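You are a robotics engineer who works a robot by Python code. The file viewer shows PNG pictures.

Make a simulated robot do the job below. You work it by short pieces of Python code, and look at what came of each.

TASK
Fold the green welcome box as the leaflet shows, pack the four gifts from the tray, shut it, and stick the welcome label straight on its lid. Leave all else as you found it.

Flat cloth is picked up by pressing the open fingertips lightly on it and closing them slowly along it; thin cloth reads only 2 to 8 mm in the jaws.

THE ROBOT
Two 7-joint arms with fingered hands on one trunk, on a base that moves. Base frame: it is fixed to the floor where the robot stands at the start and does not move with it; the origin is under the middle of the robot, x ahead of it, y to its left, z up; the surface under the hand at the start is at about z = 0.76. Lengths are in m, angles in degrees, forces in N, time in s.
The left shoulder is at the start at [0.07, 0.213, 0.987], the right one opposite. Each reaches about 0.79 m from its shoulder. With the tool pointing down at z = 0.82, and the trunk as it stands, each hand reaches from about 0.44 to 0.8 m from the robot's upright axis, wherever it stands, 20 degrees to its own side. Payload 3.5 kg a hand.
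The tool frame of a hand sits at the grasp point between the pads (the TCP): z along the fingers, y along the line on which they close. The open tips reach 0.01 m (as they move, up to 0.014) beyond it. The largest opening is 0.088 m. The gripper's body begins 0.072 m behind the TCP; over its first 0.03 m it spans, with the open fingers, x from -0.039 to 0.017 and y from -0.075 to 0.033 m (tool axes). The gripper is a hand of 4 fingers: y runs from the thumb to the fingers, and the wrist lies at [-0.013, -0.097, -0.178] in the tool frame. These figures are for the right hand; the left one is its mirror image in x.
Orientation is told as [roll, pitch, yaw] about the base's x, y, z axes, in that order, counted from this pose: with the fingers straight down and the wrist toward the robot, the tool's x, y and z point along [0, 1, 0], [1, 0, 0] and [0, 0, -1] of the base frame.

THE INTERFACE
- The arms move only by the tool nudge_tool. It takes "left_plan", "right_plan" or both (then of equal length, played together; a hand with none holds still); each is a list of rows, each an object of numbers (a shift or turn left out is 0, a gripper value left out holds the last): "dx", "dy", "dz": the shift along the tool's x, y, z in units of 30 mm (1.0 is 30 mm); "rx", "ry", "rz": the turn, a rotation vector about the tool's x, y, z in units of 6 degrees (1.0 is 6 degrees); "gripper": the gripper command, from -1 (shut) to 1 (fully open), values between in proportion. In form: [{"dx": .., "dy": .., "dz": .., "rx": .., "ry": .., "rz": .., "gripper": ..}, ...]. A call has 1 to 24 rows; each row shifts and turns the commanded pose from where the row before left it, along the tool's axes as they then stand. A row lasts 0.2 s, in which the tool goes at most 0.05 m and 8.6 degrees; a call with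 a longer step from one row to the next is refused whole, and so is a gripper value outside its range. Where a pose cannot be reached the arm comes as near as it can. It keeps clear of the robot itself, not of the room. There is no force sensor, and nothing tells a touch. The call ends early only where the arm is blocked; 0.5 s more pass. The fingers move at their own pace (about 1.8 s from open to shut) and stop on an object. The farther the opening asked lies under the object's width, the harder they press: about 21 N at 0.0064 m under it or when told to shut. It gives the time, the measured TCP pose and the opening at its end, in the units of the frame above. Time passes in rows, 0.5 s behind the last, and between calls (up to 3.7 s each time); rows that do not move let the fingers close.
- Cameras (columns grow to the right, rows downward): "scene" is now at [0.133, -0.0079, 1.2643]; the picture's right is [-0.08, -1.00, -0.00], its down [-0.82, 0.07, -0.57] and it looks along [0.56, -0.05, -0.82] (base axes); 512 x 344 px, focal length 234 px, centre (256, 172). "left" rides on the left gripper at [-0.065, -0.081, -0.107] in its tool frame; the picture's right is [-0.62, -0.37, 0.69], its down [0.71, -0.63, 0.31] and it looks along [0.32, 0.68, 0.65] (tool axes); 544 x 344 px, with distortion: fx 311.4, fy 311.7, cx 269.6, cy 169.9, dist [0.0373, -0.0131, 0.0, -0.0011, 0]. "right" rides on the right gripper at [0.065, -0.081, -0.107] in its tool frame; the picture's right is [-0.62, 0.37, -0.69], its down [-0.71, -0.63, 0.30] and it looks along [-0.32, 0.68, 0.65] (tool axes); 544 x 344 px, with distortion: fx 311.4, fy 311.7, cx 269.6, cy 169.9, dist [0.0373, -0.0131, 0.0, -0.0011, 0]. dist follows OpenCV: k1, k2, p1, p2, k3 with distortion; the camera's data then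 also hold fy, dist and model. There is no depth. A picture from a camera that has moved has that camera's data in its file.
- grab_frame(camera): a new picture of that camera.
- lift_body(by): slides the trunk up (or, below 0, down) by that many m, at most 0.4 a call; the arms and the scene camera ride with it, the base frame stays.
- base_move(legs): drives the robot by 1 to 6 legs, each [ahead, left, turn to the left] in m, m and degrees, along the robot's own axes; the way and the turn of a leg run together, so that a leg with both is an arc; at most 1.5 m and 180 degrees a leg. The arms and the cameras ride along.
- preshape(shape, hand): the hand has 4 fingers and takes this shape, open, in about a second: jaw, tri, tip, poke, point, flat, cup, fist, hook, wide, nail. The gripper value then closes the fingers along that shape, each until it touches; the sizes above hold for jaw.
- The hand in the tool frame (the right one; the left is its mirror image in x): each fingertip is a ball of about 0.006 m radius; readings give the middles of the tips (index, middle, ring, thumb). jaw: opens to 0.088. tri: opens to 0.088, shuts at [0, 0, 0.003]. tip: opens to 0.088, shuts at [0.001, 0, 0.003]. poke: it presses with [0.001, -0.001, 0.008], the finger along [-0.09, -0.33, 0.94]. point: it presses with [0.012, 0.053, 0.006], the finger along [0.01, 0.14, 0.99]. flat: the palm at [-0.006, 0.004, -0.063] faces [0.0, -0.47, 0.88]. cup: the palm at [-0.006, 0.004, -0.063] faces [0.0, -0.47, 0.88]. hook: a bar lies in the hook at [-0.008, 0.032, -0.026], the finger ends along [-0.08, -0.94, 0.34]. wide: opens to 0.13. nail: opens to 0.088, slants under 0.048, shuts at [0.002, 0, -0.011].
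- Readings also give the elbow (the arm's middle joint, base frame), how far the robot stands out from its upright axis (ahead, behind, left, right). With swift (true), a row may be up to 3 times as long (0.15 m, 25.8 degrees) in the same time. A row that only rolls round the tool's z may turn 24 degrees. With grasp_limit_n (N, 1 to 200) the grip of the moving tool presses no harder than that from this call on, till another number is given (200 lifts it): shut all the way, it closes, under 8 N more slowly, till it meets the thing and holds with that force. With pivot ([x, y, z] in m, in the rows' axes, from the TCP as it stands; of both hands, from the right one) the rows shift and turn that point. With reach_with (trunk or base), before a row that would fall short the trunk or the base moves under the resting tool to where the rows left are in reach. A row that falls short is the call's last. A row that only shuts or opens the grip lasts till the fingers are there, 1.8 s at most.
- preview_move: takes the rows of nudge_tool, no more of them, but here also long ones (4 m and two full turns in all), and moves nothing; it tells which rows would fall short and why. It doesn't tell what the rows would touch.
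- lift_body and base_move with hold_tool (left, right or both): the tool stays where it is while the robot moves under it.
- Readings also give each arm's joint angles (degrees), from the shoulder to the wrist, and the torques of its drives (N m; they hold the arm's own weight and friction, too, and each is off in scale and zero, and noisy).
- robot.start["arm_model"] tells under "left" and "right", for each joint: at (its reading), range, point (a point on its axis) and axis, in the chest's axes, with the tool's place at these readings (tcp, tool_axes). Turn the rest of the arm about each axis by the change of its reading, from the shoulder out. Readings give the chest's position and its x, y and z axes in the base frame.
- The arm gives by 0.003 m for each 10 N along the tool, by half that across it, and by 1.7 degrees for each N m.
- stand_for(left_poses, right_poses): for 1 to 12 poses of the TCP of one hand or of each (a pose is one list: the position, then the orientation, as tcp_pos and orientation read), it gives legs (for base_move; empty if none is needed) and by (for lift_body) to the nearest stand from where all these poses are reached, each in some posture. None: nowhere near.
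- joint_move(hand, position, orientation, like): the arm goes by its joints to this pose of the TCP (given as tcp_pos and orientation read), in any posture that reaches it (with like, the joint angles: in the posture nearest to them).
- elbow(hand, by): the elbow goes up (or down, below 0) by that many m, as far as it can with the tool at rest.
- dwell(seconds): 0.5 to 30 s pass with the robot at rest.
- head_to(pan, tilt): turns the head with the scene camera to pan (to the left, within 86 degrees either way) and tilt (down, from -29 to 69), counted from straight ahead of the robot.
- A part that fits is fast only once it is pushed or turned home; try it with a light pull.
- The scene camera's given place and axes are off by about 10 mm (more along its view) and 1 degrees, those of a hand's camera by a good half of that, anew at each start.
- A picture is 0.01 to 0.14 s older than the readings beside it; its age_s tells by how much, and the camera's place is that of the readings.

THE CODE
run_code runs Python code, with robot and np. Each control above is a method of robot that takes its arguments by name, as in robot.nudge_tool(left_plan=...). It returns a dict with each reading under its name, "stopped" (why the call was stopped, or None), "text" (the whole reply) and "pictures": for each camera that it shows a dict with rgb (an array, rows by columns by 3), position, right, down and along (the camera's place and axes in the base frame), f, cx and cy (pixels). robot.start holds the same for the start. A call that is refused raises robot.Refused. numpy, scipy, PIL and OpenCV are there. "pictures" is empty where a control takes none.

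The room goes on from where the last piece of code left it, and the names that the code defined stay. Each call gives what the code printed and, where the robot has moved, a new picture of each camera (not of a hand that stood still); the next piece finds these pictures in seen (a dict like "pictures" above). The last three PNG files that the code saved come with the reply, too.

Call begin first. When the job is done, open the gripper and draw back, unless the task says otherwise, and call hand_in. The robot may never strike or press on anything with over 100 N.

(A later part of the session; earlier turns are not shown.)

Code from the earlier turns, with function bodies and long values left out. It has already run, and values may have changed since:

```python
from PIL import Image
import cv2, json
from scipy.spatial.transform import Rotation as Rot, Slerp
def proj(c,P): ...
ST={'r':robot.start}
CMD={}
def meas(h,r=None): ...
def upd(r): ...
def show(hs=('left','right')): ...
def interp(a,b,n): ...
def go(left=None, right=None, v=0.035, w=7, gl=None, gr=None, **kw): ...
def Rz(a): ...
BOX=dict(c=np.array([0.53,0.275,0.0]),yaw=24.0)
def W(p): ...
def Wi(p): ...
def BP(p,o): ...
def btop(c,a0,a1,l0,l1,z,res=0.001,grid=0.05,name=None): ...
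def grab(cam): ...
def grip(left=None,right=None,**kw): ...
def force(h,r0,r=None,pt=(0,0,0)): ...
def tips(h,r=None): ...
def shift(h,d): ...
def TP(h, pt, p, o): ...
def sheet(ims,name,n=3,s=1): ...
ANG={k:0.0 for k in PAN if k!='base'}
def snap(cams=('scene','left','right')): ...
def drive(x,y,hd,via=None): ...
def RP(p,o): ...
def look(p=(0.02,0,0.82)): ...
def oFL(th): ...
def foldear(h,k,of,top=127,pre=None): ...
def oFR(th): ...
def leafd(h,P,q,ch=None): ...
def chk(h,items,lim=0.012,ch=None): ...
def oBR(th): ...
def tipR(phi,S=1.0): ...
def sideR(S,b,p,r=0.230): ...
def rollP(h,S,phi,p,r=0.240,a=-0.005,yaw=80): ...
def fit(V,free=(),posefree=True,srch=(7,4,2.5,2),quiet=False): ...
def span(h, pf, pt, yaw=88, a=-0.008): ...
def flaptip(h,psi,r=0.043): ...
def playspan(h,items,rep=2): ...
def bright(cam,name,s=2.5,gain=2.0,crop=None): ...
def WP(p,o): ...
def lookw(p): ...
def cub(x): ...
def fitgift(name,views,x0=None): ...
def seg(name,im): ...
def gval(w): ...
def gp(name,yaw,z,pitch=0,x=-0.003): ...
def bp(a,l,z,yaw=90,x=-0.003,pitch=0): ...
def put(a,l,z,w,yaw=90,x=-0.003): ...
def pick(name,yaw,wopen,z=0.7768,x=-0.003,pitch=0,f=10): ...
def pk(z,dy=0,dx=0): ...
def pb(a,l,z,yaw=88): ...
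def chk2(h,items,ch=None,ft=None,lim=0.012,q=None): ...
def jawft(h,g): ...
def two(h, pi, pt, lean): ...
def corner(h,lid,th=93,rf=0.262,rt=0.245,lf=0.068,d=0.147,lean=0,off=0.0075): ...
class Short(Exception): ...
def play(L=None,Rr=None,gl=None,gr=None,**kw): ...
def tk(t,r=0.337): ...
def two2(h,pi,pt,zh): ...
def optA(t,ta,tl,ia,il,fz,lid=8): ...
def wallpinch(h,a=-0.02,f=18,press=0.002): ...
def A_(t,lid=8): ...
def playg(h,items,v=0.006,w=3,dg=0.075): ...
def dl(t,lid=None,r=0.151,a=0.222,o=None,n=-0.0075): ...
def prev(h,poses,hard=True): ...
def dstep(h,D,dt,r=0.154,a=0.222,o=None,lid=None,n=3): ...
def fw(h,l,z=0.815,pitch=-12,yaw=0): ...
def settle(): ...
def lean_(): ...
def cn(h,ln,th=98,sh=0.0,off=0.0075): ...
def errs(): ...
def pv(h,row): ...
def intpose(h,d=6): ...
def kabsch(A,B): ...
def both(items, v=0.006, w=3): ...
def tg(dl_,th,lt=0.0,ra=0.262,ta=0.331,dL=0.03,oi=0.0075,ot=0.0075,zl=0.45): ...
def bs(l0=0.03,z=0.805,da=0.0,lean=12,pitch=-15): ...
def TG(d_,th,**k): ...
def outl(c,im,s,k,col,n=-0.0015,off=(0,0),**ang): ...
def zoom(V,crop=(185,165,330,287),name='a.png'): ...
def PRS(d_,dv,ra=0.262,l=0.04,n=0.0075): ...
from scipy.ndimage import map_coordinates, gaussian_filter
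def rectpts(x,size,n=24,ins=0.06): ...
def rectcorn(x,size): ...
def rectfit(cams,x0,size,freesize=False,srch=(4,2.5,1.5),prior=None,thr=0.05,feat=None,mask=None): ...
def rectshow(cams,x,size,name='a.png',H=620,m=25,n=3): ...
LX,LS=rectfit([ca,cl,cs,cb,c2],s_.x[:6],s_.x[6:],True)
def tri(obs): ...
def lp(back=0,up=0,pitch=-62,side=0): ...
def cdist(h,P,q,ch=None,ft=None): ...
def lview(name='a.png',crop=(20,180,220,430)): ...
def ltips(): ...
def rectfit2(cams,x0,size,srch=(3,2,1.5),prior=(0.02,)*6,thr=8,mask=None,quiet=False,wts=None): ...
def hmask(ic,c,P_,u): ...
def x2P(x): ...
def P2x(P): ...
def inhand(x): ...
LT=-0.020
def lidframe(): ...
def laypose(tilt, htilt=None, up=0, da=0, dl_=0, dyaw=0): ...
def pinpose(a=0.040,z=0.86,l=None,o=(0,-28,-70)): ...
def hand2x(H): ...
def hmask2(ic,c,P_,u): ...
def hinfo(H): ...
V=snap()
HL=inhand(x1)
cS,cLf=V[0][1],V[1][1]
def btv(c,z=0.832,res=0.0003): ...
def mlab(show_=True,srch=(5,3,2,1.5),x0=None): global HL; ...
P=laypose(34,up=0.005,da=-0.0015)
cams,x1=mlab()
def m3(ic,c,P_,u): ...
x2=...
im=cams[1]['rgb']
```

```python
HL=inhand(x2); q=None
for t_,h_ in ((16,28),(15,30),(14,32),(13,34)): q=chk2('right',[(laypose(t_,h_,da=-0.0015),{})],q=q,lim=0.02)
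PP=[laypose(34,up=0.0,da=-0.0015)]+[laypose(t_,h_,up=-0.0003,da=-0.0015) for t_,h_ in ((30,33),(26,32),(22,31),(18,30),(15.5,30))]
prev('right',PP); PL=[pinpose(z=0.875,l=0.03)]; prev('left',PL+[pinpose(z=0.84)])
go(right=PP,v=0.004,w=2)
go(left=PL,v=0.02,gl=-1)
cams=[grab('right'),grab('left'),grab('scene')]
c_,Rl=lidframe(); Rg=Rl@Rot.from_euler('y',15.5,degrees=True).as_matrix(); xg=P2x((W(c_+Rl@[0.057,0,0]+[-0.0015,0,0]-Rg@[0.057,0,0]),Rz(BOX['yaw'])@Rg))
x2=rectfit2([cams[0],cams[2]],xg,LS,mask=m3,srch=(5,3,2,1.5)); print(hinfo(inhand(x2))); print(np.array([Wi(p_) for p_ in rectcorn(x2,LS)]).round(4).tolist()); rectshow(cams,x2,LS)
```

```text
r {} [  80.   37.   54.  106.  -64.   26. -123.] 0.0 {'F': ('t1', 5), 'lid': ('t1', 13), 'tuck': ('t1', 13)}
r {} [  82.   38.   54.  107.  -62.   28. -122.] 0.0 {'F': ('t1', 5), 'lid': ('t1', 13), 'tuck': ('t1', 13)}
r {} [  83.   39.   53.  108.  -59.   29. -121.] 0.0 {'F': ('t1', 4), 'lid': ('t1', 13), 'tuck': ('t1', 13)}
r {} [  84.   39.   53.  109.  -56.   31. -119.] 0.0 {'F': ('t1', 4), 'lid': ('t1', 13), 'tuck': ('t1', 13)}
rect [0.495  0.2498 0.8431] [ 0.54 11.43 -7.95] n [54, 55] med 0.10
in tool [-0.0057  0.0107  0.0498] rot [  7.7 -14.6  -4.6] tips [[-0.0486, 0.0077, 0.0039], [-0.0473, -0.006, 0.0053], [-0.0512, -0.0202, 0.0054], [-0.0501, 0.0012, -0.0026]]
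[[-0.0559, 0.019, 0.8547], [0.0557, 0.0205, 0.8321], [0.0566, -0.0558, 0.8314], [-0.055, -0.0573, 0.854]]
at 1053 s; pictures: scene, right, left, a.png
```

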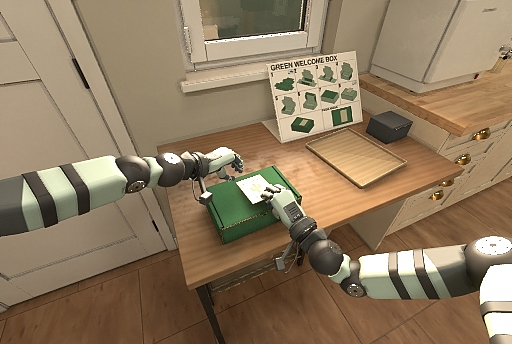

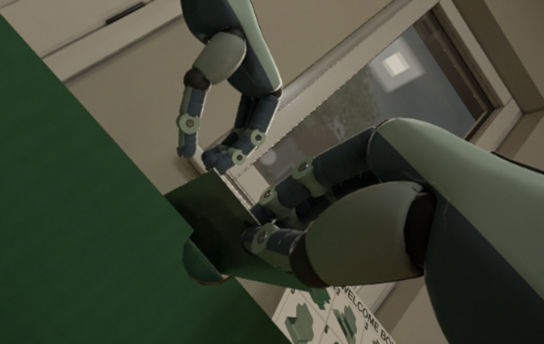

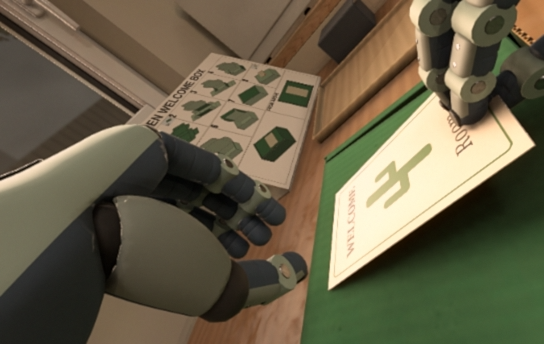

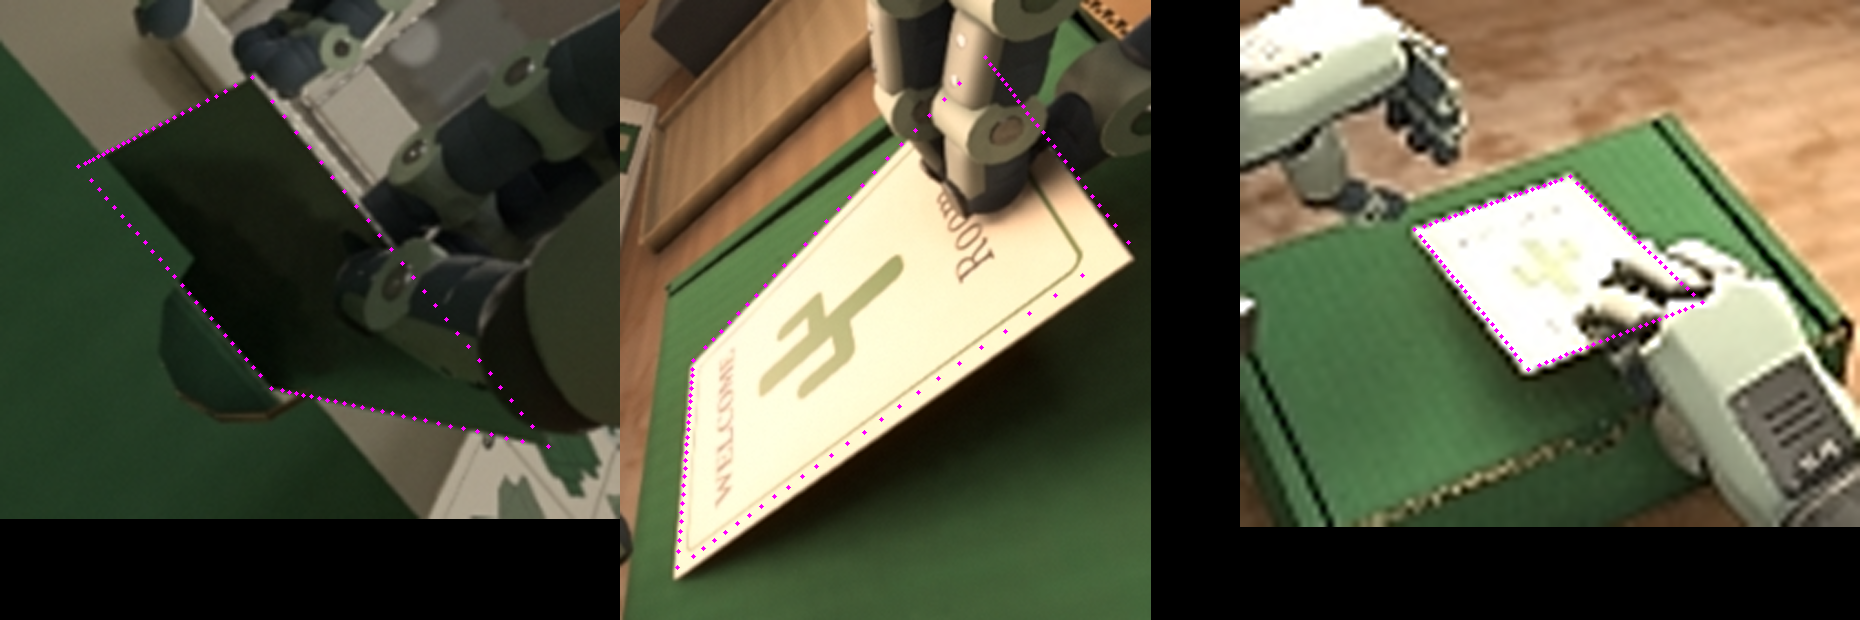

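```python
cL=grab('left'); cams=[grab('right'),cL,grab('scene')]
x3=rectfit2(cams,x2,LS,mask=m3,srch=(6,3,2,1.5)); print(np.array([Wi(p_) for p_ in rectcorn(x3,LS)]).round(4).tolist())
x4=rectfit2([cL],x3,LS,srch=(4,2,1.5),mask=lambda ic,c,P_,u:(u[:,1]>105)|(u[:,0]>505)); print(np.array([Wi(p_) for p_ in rectcorn(x4,LS)]).round(4).tolist())
res=0.0002; im=btop(cL,0.03,0.09,-0.13,0.05,0.8315,res=res,grid=0).astype(float)
def edgefit(ch_,a0,a1,l0,l1,sign):
    pts=[]
    for l_ in np.arange(l0,l1,0.002):
        i=int((0.05-l_)/res); j0,j1=int((0.09-a1)/res),int((0.09-a0)/res); g_=np.gradient(gaussian_filter(ch_[:,i-3:i+4].mean(1),2))[j0:j1]*sign; pts.append((l_,0.09-(j0+g_.argmax())*res))
    pts=np.array(pts); k=np.polyfit(pts[:,0],pts[:,1],1); return np.degrees(-np.arctan(k[0])).round(2),np.polyval(k,LT).round(4),np.std(pts[:,1]-np.polyval(k,pts[:,0])).round(5)
print('lid back',edgefit(im[...,0],0.066,0.08,-0.09,0.03,-1),'label far',edgefit(im[...,0],0.05,0.063,-0.052,0.016,1))
Image.fromarray(im.astype(np.uint8)).save('a.png'); print(ST['r']['left_finger_gap'])
```

```text
rect [0.496  0.2494 0.8432] [ 1.43 11.43 -7.9 ] n [59, 55, 56] med 0.21
[[-0.0547, 0.0187, 0.8554], [0.0569, 0.0203, 0.8329], [0.0576, -0.056, 0.831], [-0.054, -0.0576, 0.8536]]
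rect [0.496  0.2478 0.8422] [ 1.69 10.68 -6.59] n [72] med 0.09
[[-0.0554, 0.0159, 0.8538], [0.0564, 0.02, 0.8327], [0.0588, -0.0562, 0.8305], [-0.053, -0.0604, 0.8516]]
lid back (np.float64(-0.26), np.float64(0.0755), np.float64(0.00014)) label far (np.float64(0.09), np.float64(0.0578), np.float64(0.00013))
0.0231
at 1053 s; pictures: a.png
```

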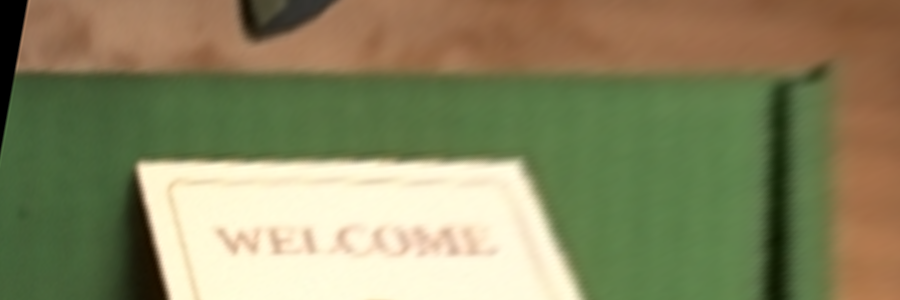

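```python
grip(left=-1,grasp_limit_n=200)
go(left=pinpose(a=0.042,z=0.852,l=-0.018),v=0.012); r0=ST['r']; print(tips('left').round(4))
for z_ in (0.843,0.840,0.838):
    go(left=pinpose(a=0.042,z=z_,l=-0.018),v=0.003); F_=force('left',r0); print(z_,tips('left')[3].round(4),F_.round(1),(meas('left')[0]-CMD['left'][0]).round(4))
    if F_[2]>3.5: break
cams=[grab('right'),grab('left'),grab('scene')]
x3=rectfit2(cams,x3,LS,mask=m3,srch=(4,3,2,1.5)); print(np.array([Wi(p_) for p_ in rectcorn(x3,LS)]).round(4).tolist()); rectshow(cams,x3,LS)
```

```text
[[ 0.0396 -0.0261  0.854 ]
 [ 0.0515 -0.021   0.855 ]
 [ 0.0656 -0.0165  0.8565]
 [ 0.0446 -0.0219  0.8552]]
0.843 [ 0.0452 -0.0221  0.846 ] [-0.2  0.2  0.2] [ 0.0004 -0.0002 -0.0014]
0.84 [ 0.0441 -0.0222  0.843 ] [-1.   1.5  0.8] [-0.0007 -0.0002 -0.0014]
0.838 [ 0.0437 -0.0214  0.8422] [ 1.7 -0.4  2.6] [-0.0011 -0.0006  0.0001]
rect [0.4963 0.2489 0.8434] [ 1.46 11.82 -8.15] n [59, 49, 54] med 0.19
[[-0.0541, 0.0186, 0.856], [0.0574, 0.0196, 0.8327], [0.0577, -0.0566, 0.8308], [-0.0537, -0.0577, 0.8541]]
at 1059 s; pictures: scene, left, a.png
```

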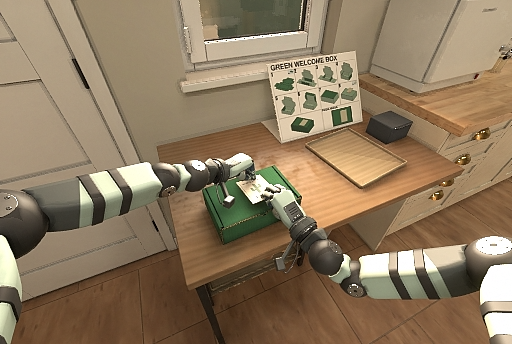

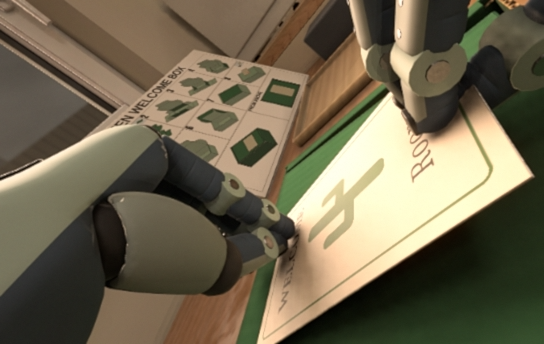

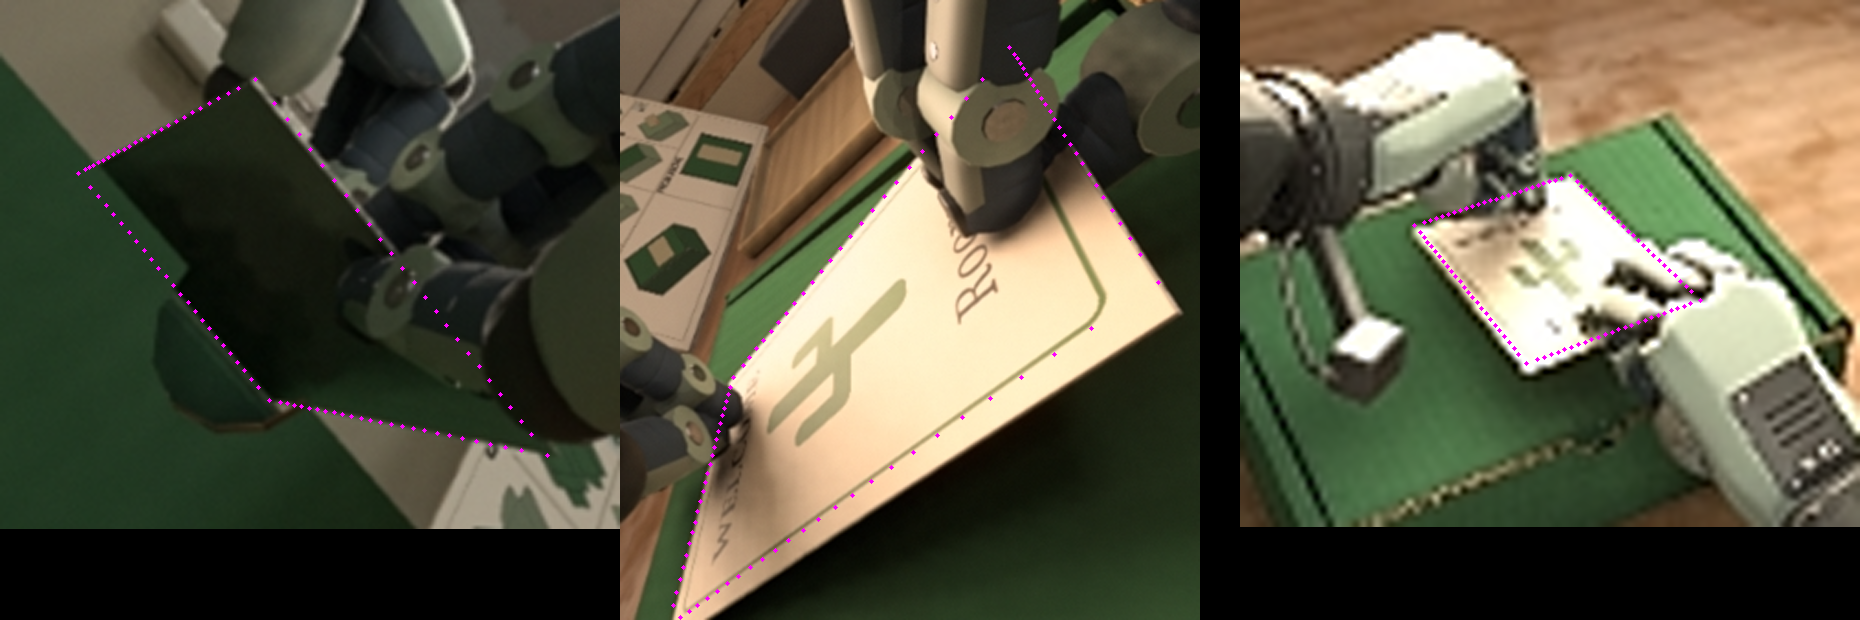

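```python
go(left=pinpose(a=0.042,z=0.836,l=-0.018),v=0.002); print(force('left',r0).round(1))
Pr=CMD['right']; P1=(Pr[0]+Pr[1][:,1]*0.003,Pr[1])
play(None,interp(Pr,P1,3),None,[-0.7,None,None],grasp_limit_n=200); print(ST['r']['right_finger_gap'],tips('right')[[0,3]].round(4))
im1=grab('left')['rgb']
go(right=shift('right',[-0.018,0,0]),left=pinpose(a=0.042,z=0.8325,l=-0.018),v=0.002); print(force('left',r0).round(1),tips('left')[3].round(4),tips('right')[[0,3]].round(4))
sheet([cv2.resize(x,None,fx=1.7,fy=1.7,interpolation=cv2.INTER_CUBIC) for x in (im1,grab('left')['rgb'])],'a.png',2)
```

```text
[0.5 0.7 4. ]
0.0134 [[-0.0419 -0.0095  0.8679]
 [-0.0534 -0.0179  0.843 ]]
[-2.5  3.2  6.8] [ 0.0447 -0.0215  0.8399] [[-0.0609 -0.0095  0.8672]
 [-0.0722 -0.0184  0.8453]]
at 1063 s; pictures: scene, right, a.png
```

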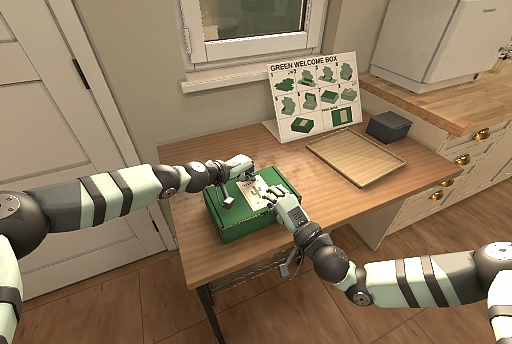

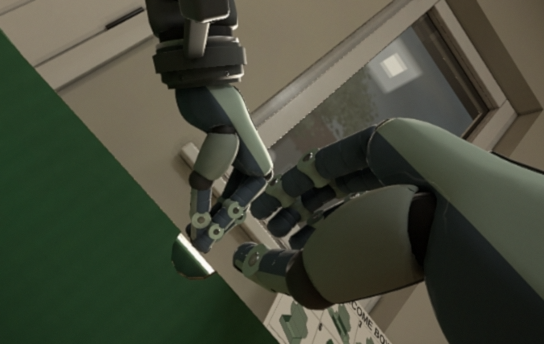

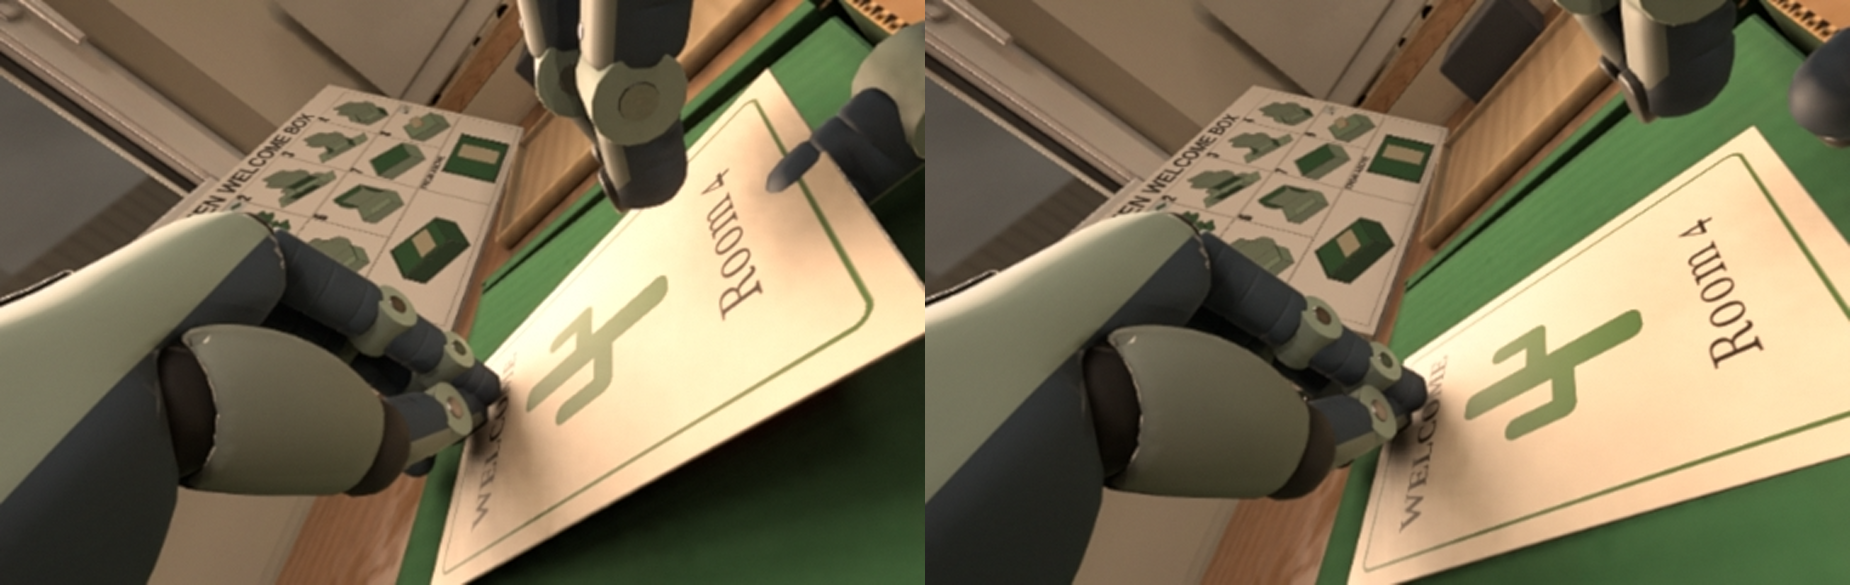

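```python
PR=[shift('right',[-0.015,0,0.03]),BP([-0.05,-0.10,0.92],[0,-40,20]),BP([-0.02,-0.15,0.93],[0,-10,55])]; prev('right',PR); go(right=PR,v=0.015,gr=0.5)
go(left=pinpose(a=0.042,z=0.85,l=-0.018),v=0.004)
PL=[BP([0.02,0.13,0.92],[0,-15,-72])]; prev('left',PL); go(left=PL,v=0.02)
V=snap(); fit(V,[],srch=(3,2,1.5)); cams=[v_[1] for v_ in V]
c_,Rl=lidframe(); xg=P2x((W(c_),Rz(BOX['yaw'])@Rl))
x5=rectfit2(cams,xg,LS,srch=(6,3,2,1.5)); print(np.array([Wi(p_) for p_ in rectcorn(x5,LS)]).round(4).tolist(),Wi(x5[:3]),x5[5]-BOX['yaw'])
sheet([btv(c,0.830,0.00045) for c in cams],'a.png',3)
```

```text
moved a,l mm [ 1.8 -0.2] dyaw 0.3 box [0.4992 0.2675] -8.4 {} n 1200 med 0.15
rect [0.4936 0.2516 0.8291] [-0.16 -2.04 -7.63] n [96, 72, 96] med 0.21
[[-0.0606, 0.0208, 0.8269], [0.0532, 0.0224, 0.831], [0.0542, -0.0539, 0.8312], [-0.0596, -0.0555, 0.8271]] [-0.0032 -0.0166  0.8291] 0.7869640797253741
at 1072 s; pictures: scene, right, left, a.png
```

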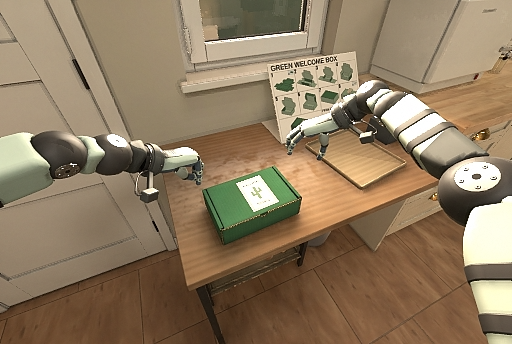

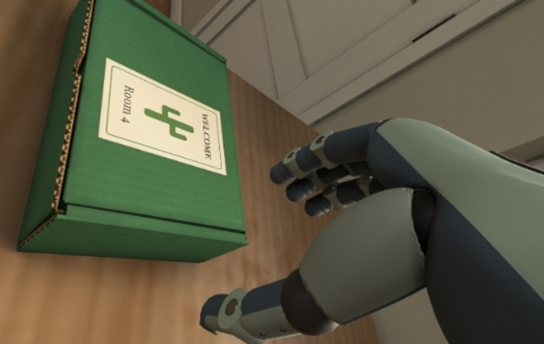

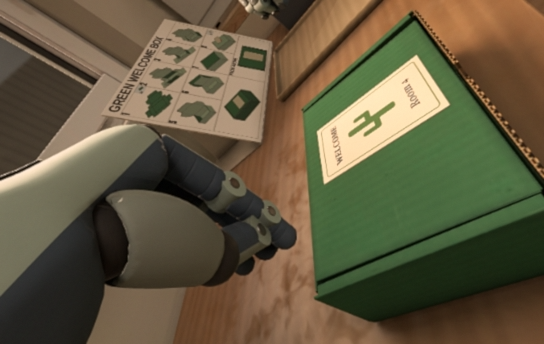

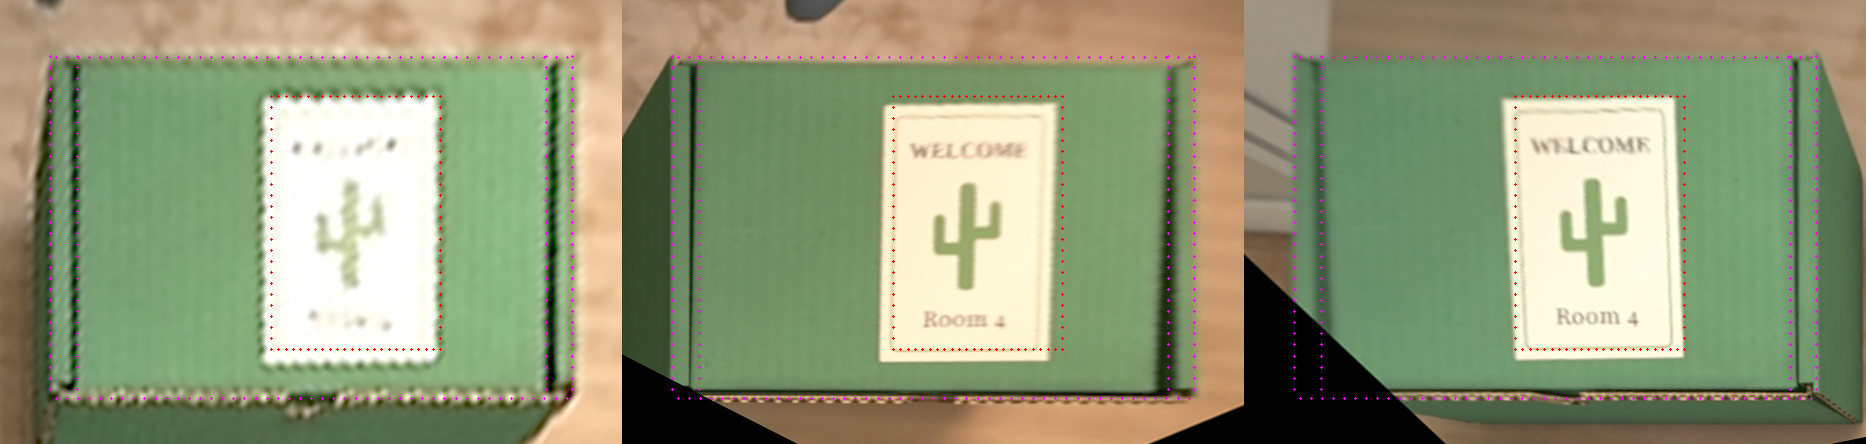

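```python
go(left=RP([0.42,0.25,0.97],[0,-15,-50]),right=RP([0.45,-0.18,0.97],[0,-12,55]),v=0.025,gr=-1)
p=W([-0.49,0.06,0]); drive(p[0],p[1],BOX['yaw']-4); look((0,0,0.83)); grip(right=-1,grasp_limit_n=200); settle()
V=snap(); fit(V,[],srch=(5,3,2,1.5)); print(ST['r']['right_fingertips'])
c_,Rl=lidframe()
def prs(a_,l_,h_): 
    z_=c_[2]+a_*Rl[2,0]/Rl[0,0]+0.001+0.006+h_; return TP('right',[-0.002,0,0.003],[a_,l_,z_],[0,0,75])
pts=[(0,0),(0,0.024),(0.038,0.024),(0.038,0),(0.038,-0.024),(0,-0.024),(-0.044,-0.024),(-0.044,0),(-0.044,0.024)]
prev('right',[prs(-0.003+a_,-0.0167+l_,0.0) for a_,l_ in pts])
go(right=prs(-0.003,-0.0167,0.04),v=0.02)
for a_,l_ in pts:
    a_+=-0.003; l_+=-0.0167
    go(right=prs(a_,l_,0.010),v=0.012); r0=ST['r']; h_=-0.003
    go(right=prs(a_,l_,h_),v=0.004); F_=force('right',r0)
    while F_[2]<8 and h_>-0.009:
        h_-=0.002; go(right=prs(a_,l_,h_),v=0.002); F_=force('right',r0)
    upd(robot.dwell(seconds=1.2)); print(round(a_,3),round(l_,3),round(h_,3),F_.round(1),tips('right')[:,2].round(4))
    go(right=prs(a_,l_,0.010),v=0.005)
go(right=BP([-0.03,-0.14,0.93],[0,-10,60]),v=0.02,gr=0.6)
```

```text
[0.0244, 0.395, -11.9]
moved a,l mm [0.  0.4] dyaw -0.1 box [0.4993 0.2679] -8.5 {} n 1077 med 0.14
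[[0.0047, 0.0022, 0.0026], [-0.0083, 0.0022, 0.0022], [-0.0231, 0.0028, 0.0005], [0.0, 0.0, 0.002]]
-0.003 -0.017 -0.003 [ 0.1 -1.1  9.3] [0.8357 0.8367 0.8384 0.8369]
-0.003 0.007 -0.003 [ 0.1 -1.4  8.2] [0.8358 0.8368 0.8386 0.8381]
0.035 0.007 -0.005 [-1.3 -1.1 10.9] [0.8365 0.838  0.8398 0.8393]
0.035 -0.017 -0.005 [-1.5 -1.  10.5] [0.8371 0.8378 0.8396 0.8391]
0.035 -0.041 -0.007 [-1.5 -0.9 11.7] [0.8381 0.838  0.8397 0.8402]
-0.003 -0.041 -0.005 [-2.2 -1.9  9.7] [0.837  0.8373 0.8389 0.8392]
-0.047 -0.041 -0.003 [-0.7 -2.5  8.5] [0.8353 0.8352 0.837  0.8374]
-0.047 -0.017 -0.005 [-1.1 -0.5 10.9] [0.8344 0.8351 0.8366 0.837 ]
-0.047 0.007 -0.005 [-0.8 -2.4 10.3] [0.8359 0.8358 0.8374 0.8378]
at 1128 s; pictures: scene, right, left
```

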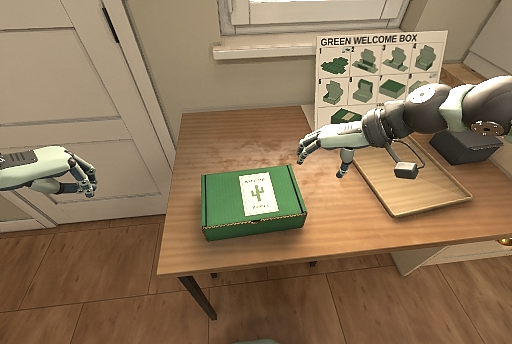

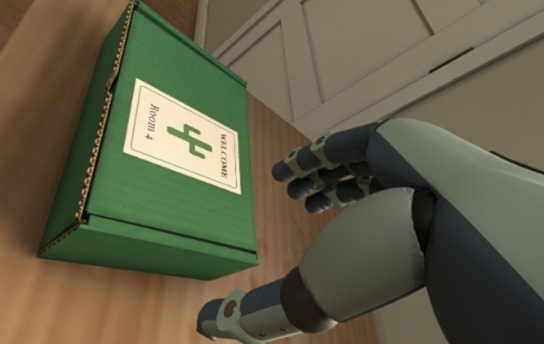

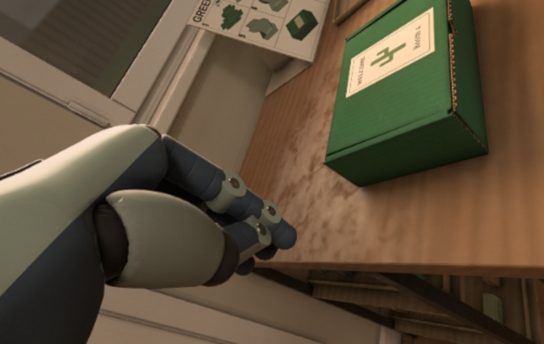

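```python
def state(nm):
    V=snap(); fit(V,[],srch=(3,2,1.5),quiet=True); cams=[v_[1] for v_ in V]; c_,Rl=lidframe()
    x_=rectfit2(cams,P2x((W(c_+[-0.003,0.003,0.0007]),Rz(BOX['yaw'])@Rl)),LS,srch=(4,3,2,1.5),quiet=True)
    print(nm,'box',BOX['c'][:2].round(4),round(BOX['yaw'],2),'label',Wi(x_[:3]).round(4),'yaw %.2f slope %.2f'%(x_[5]-BOX['yaw'],x_[4])); return V
home=CMD['right']; go(left=BP([-0.01,0.19,0.93],[0,-12,-65]),v=0.025,gl=0.6)
state('before')
grip(right=-1); go(right=[prs(-0.003,-0.0167,0.04),prs(-0.003,-0.0167,0.008)],v=0.015); r0=ST['r']
go(right=prs(-0.003,-0.0167,-0.0005),v=0.002); print(force('right',r0).round(1))
go(right=prs(-0.003,-0.0247,-0.0005),v=0.0015); print(force('right',r0).round(1))
go(right=prs(-0.003,-0.0247,0.02),v=0.005); go(right=home,v=0.02,gr=0.6); upd(robot.dwell(seconds=1))
Va=state('rubbed'); upd(robot.dwell(seconds=30)); Vb=state('30 s later')
sheet([cv2.resize(x[i][1]['rgb'],None,fx=1.7,fy=1.7,interpolation=cv2.INTER_CUBIC) for i in (1,2) for x in (Va,Vb)],'a.png',2)
```

```text
before box [0.4985 0.2681] -8.65 label [-0.0033 -0.0165  0.8294] yaw 0.77 slope -2.27
[1.3 1.1 0.7]
[1.  1.7 0.5]
rubbed box [0.4993 0.2678] -8.51 label [-0.0031 -0.0161  0.8294] yaw 0.81 slope -1.90
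30 s later box [0.4993 0.2678] -8.5 label [-0.0031 -0.016   0.8294] yaw 0.82 slope -1.86
at 1173 s; pictures: scene, right, left, a.png
```

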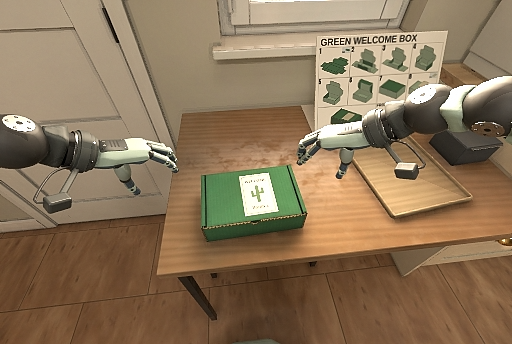

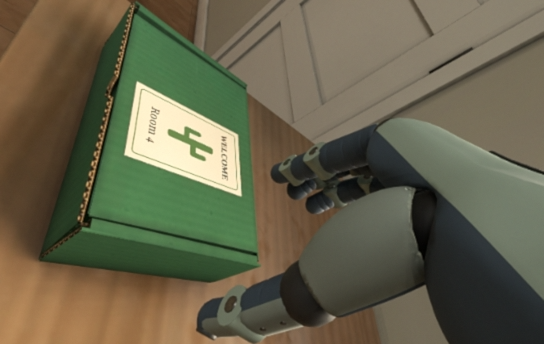

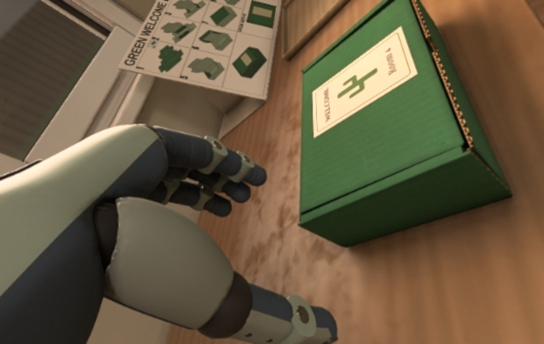

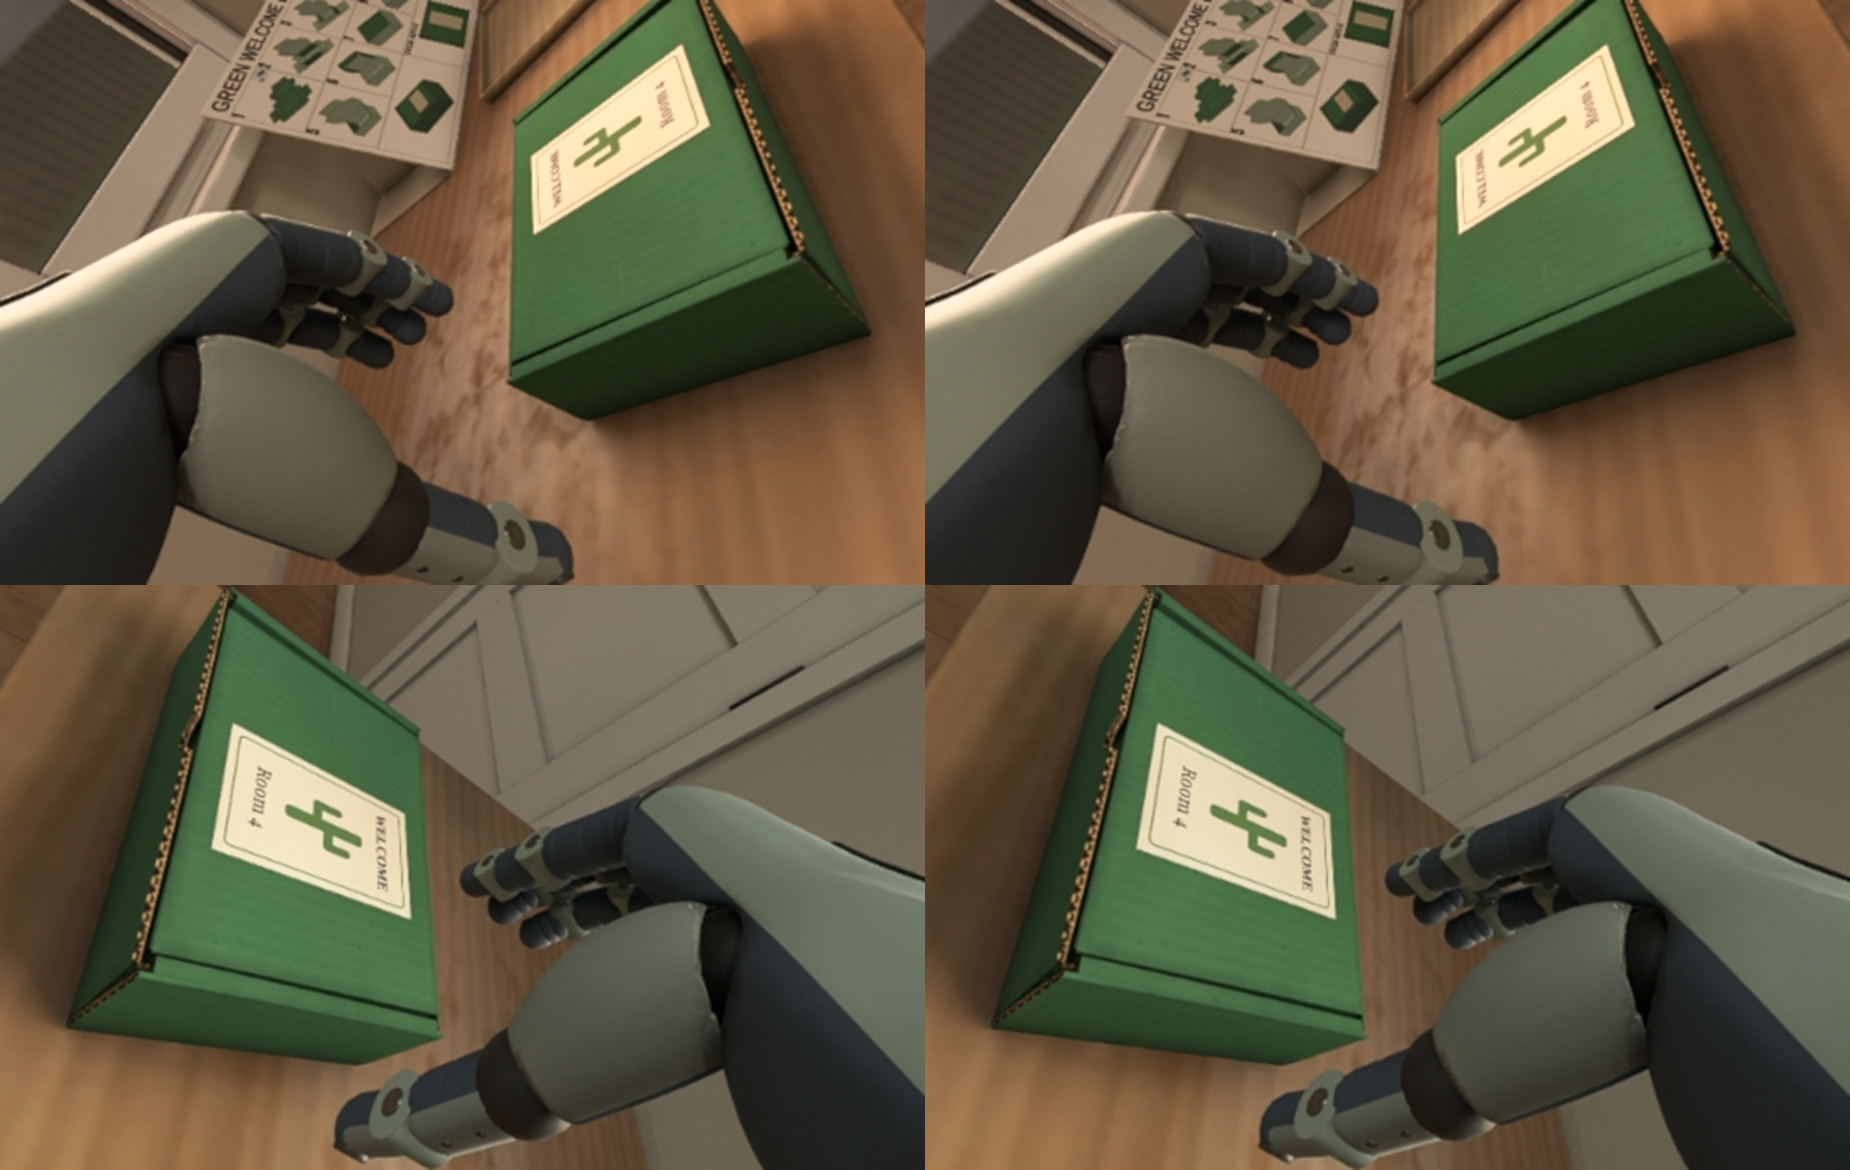

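```python
grip(right=-1); go(right=[prs(-0.003,-0.012,0.04),prs(-0.003,-0.012,0.008)],v=0.015); r0=ST['r']
go(right=prs(-0.003,-0.012,-0.003),v=0.002); print(force('right',r0).round(1),tips('right')[0].round(4))
go(right=prs(-0.003,-0.022,-0.003),v=0.0015); print(force('right',r0).round(1),tips('right')[0].round(4))
go(right=prs(-0.003,-0.022,0.02),v=0.004); go(right=home,v=0.02,gr=0.6); upd(robot.dwell(seconds=1))
Va=state('rubbed')
```

```text
[ 0.2 -0.6  4.3] [-0.0103 -0.0142  0.8366]
[0.4 1.2 3.7] [-0.0098 -0.0219  0.8373]
rubbed box [0.4987 0.2676] -8.67 label [-0.0031 -0.0167  0.8287] yaw 0.76 slope -2.21
at 1191 s; pictures: scene, right
```

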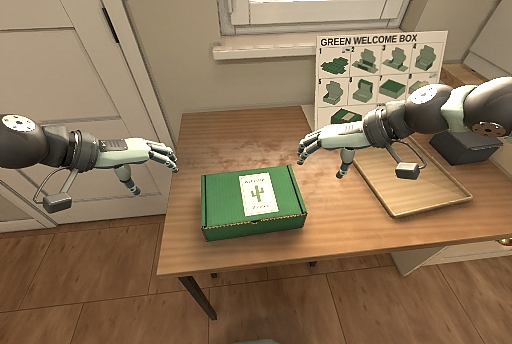

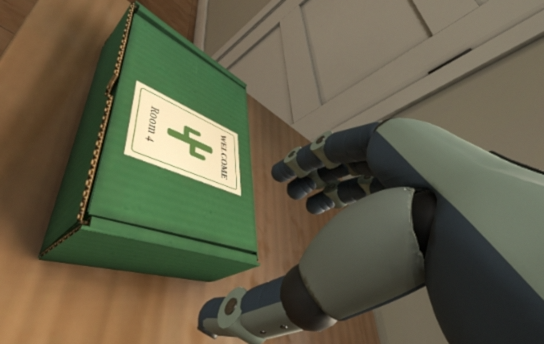

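```python
PL=[RP([0.40,0.27,1.0],[0,-15,-45])]; PR=[RP([0.40,-0.25,1.0],[0,-15,45])]; prev('left',PL); prev('right',PR)
go(left=PL,right=PR,v=0.025,gl=1,gr=1,grasp_limit_n=200)
p=W([-0.64,-0.12,0]); drive(p[0],p[1],-14); lookw((0.5,0.0,0.8)); upd(robot.dwell(seconds=3)); c=grab('scene')
Image.fromarray(cv2.resize(c['rgb'],None,fx=3,fy=3,interpolation=cv2.INTER_CUBIC)).save('a.png'); show()
```

```text
[-0.149, 0.2455, -14.3]
left p [0.3014 0.4101 1.0007] o [0.0, -15.0, -59.1] gap 0.0871 err [-0.0006 -0.0009  0.0013] rerr [0.2 0.  0. ] q [157.7, 86.1, 65.0, 124.1, 66.7, -27.6, -77.9]
right p [ 0.1733 -0.0943  1.0005] o [0.1, -14.9, 31.1] gap 0.0825 err [ 0.0004  0.0007 -0.0009] rerr [-0.1  0.1  0. ] q [170.8, 83.1, 49.6, 126.1, 61.3, -27.1, -73.8]
at 1199 s; pictures: scene, right, left, a.png
```

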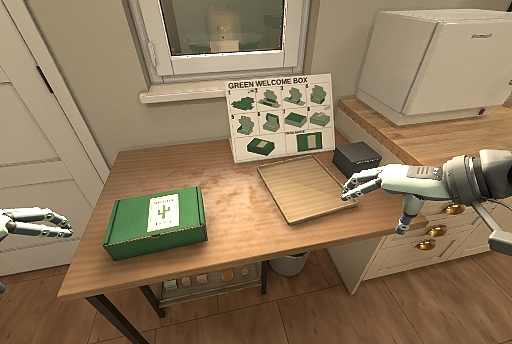

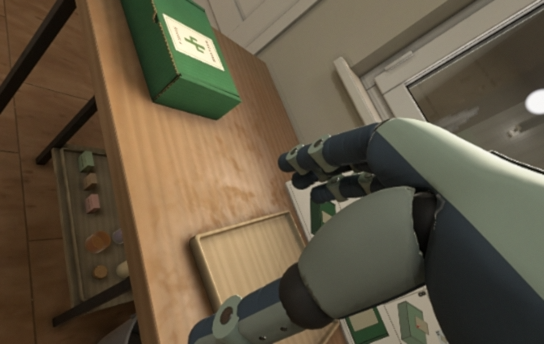

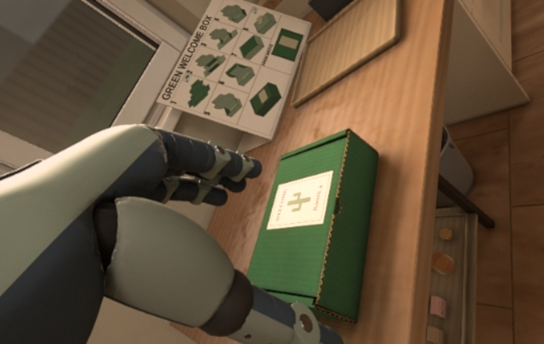

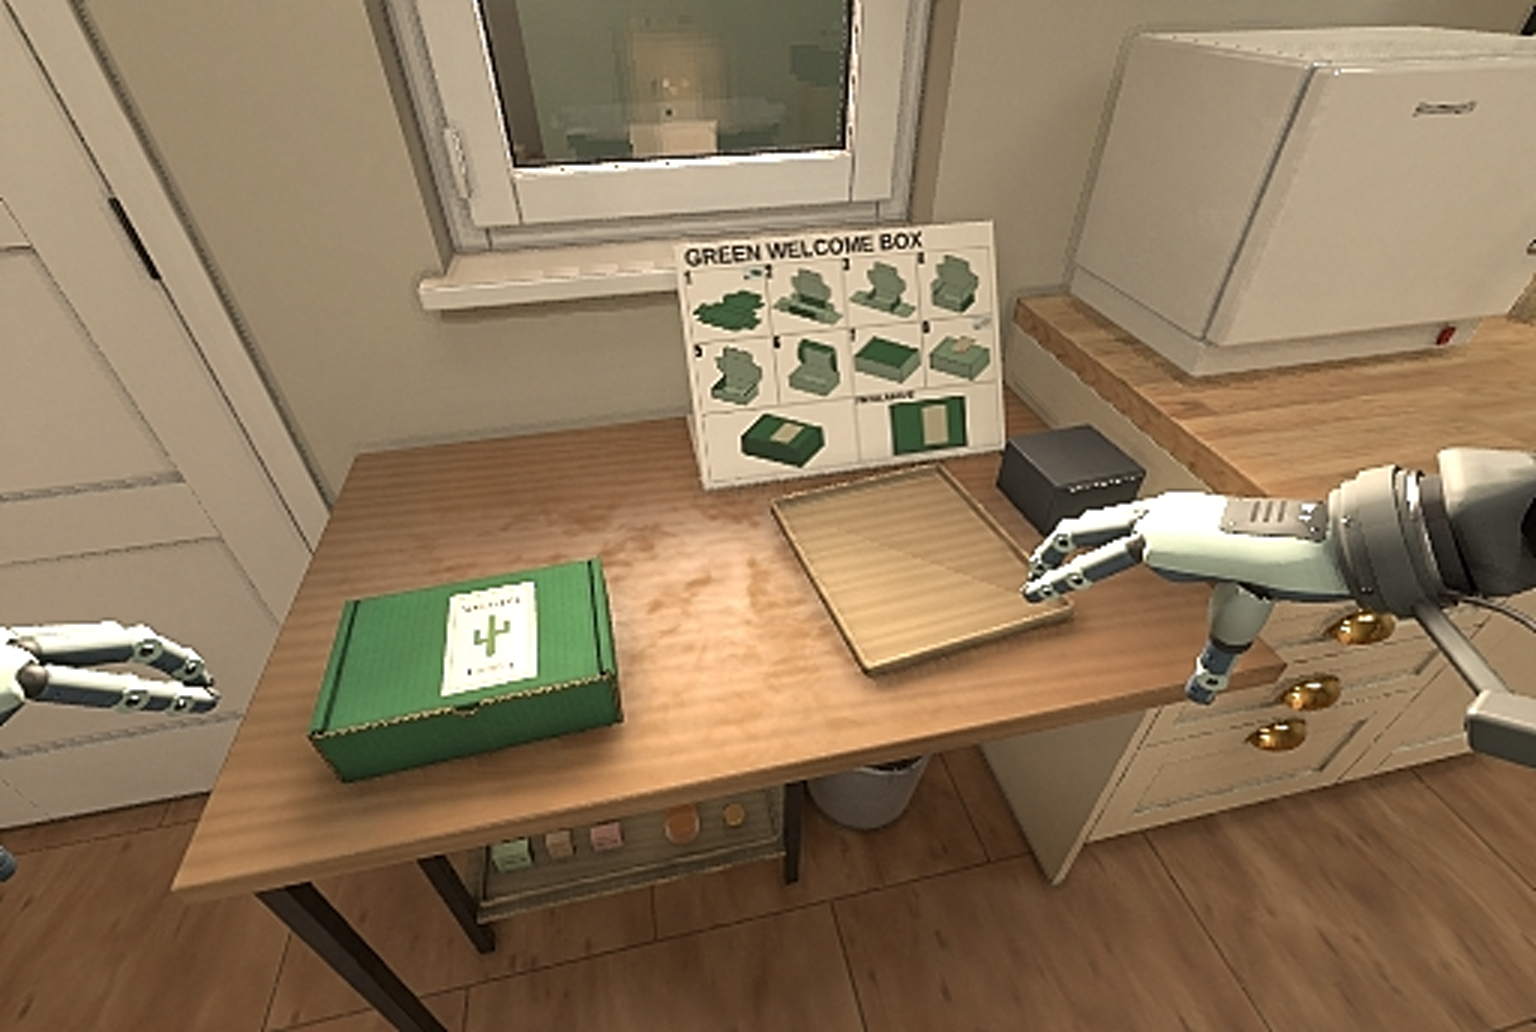

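Request:
hand_in()

```text
Handed in.
```

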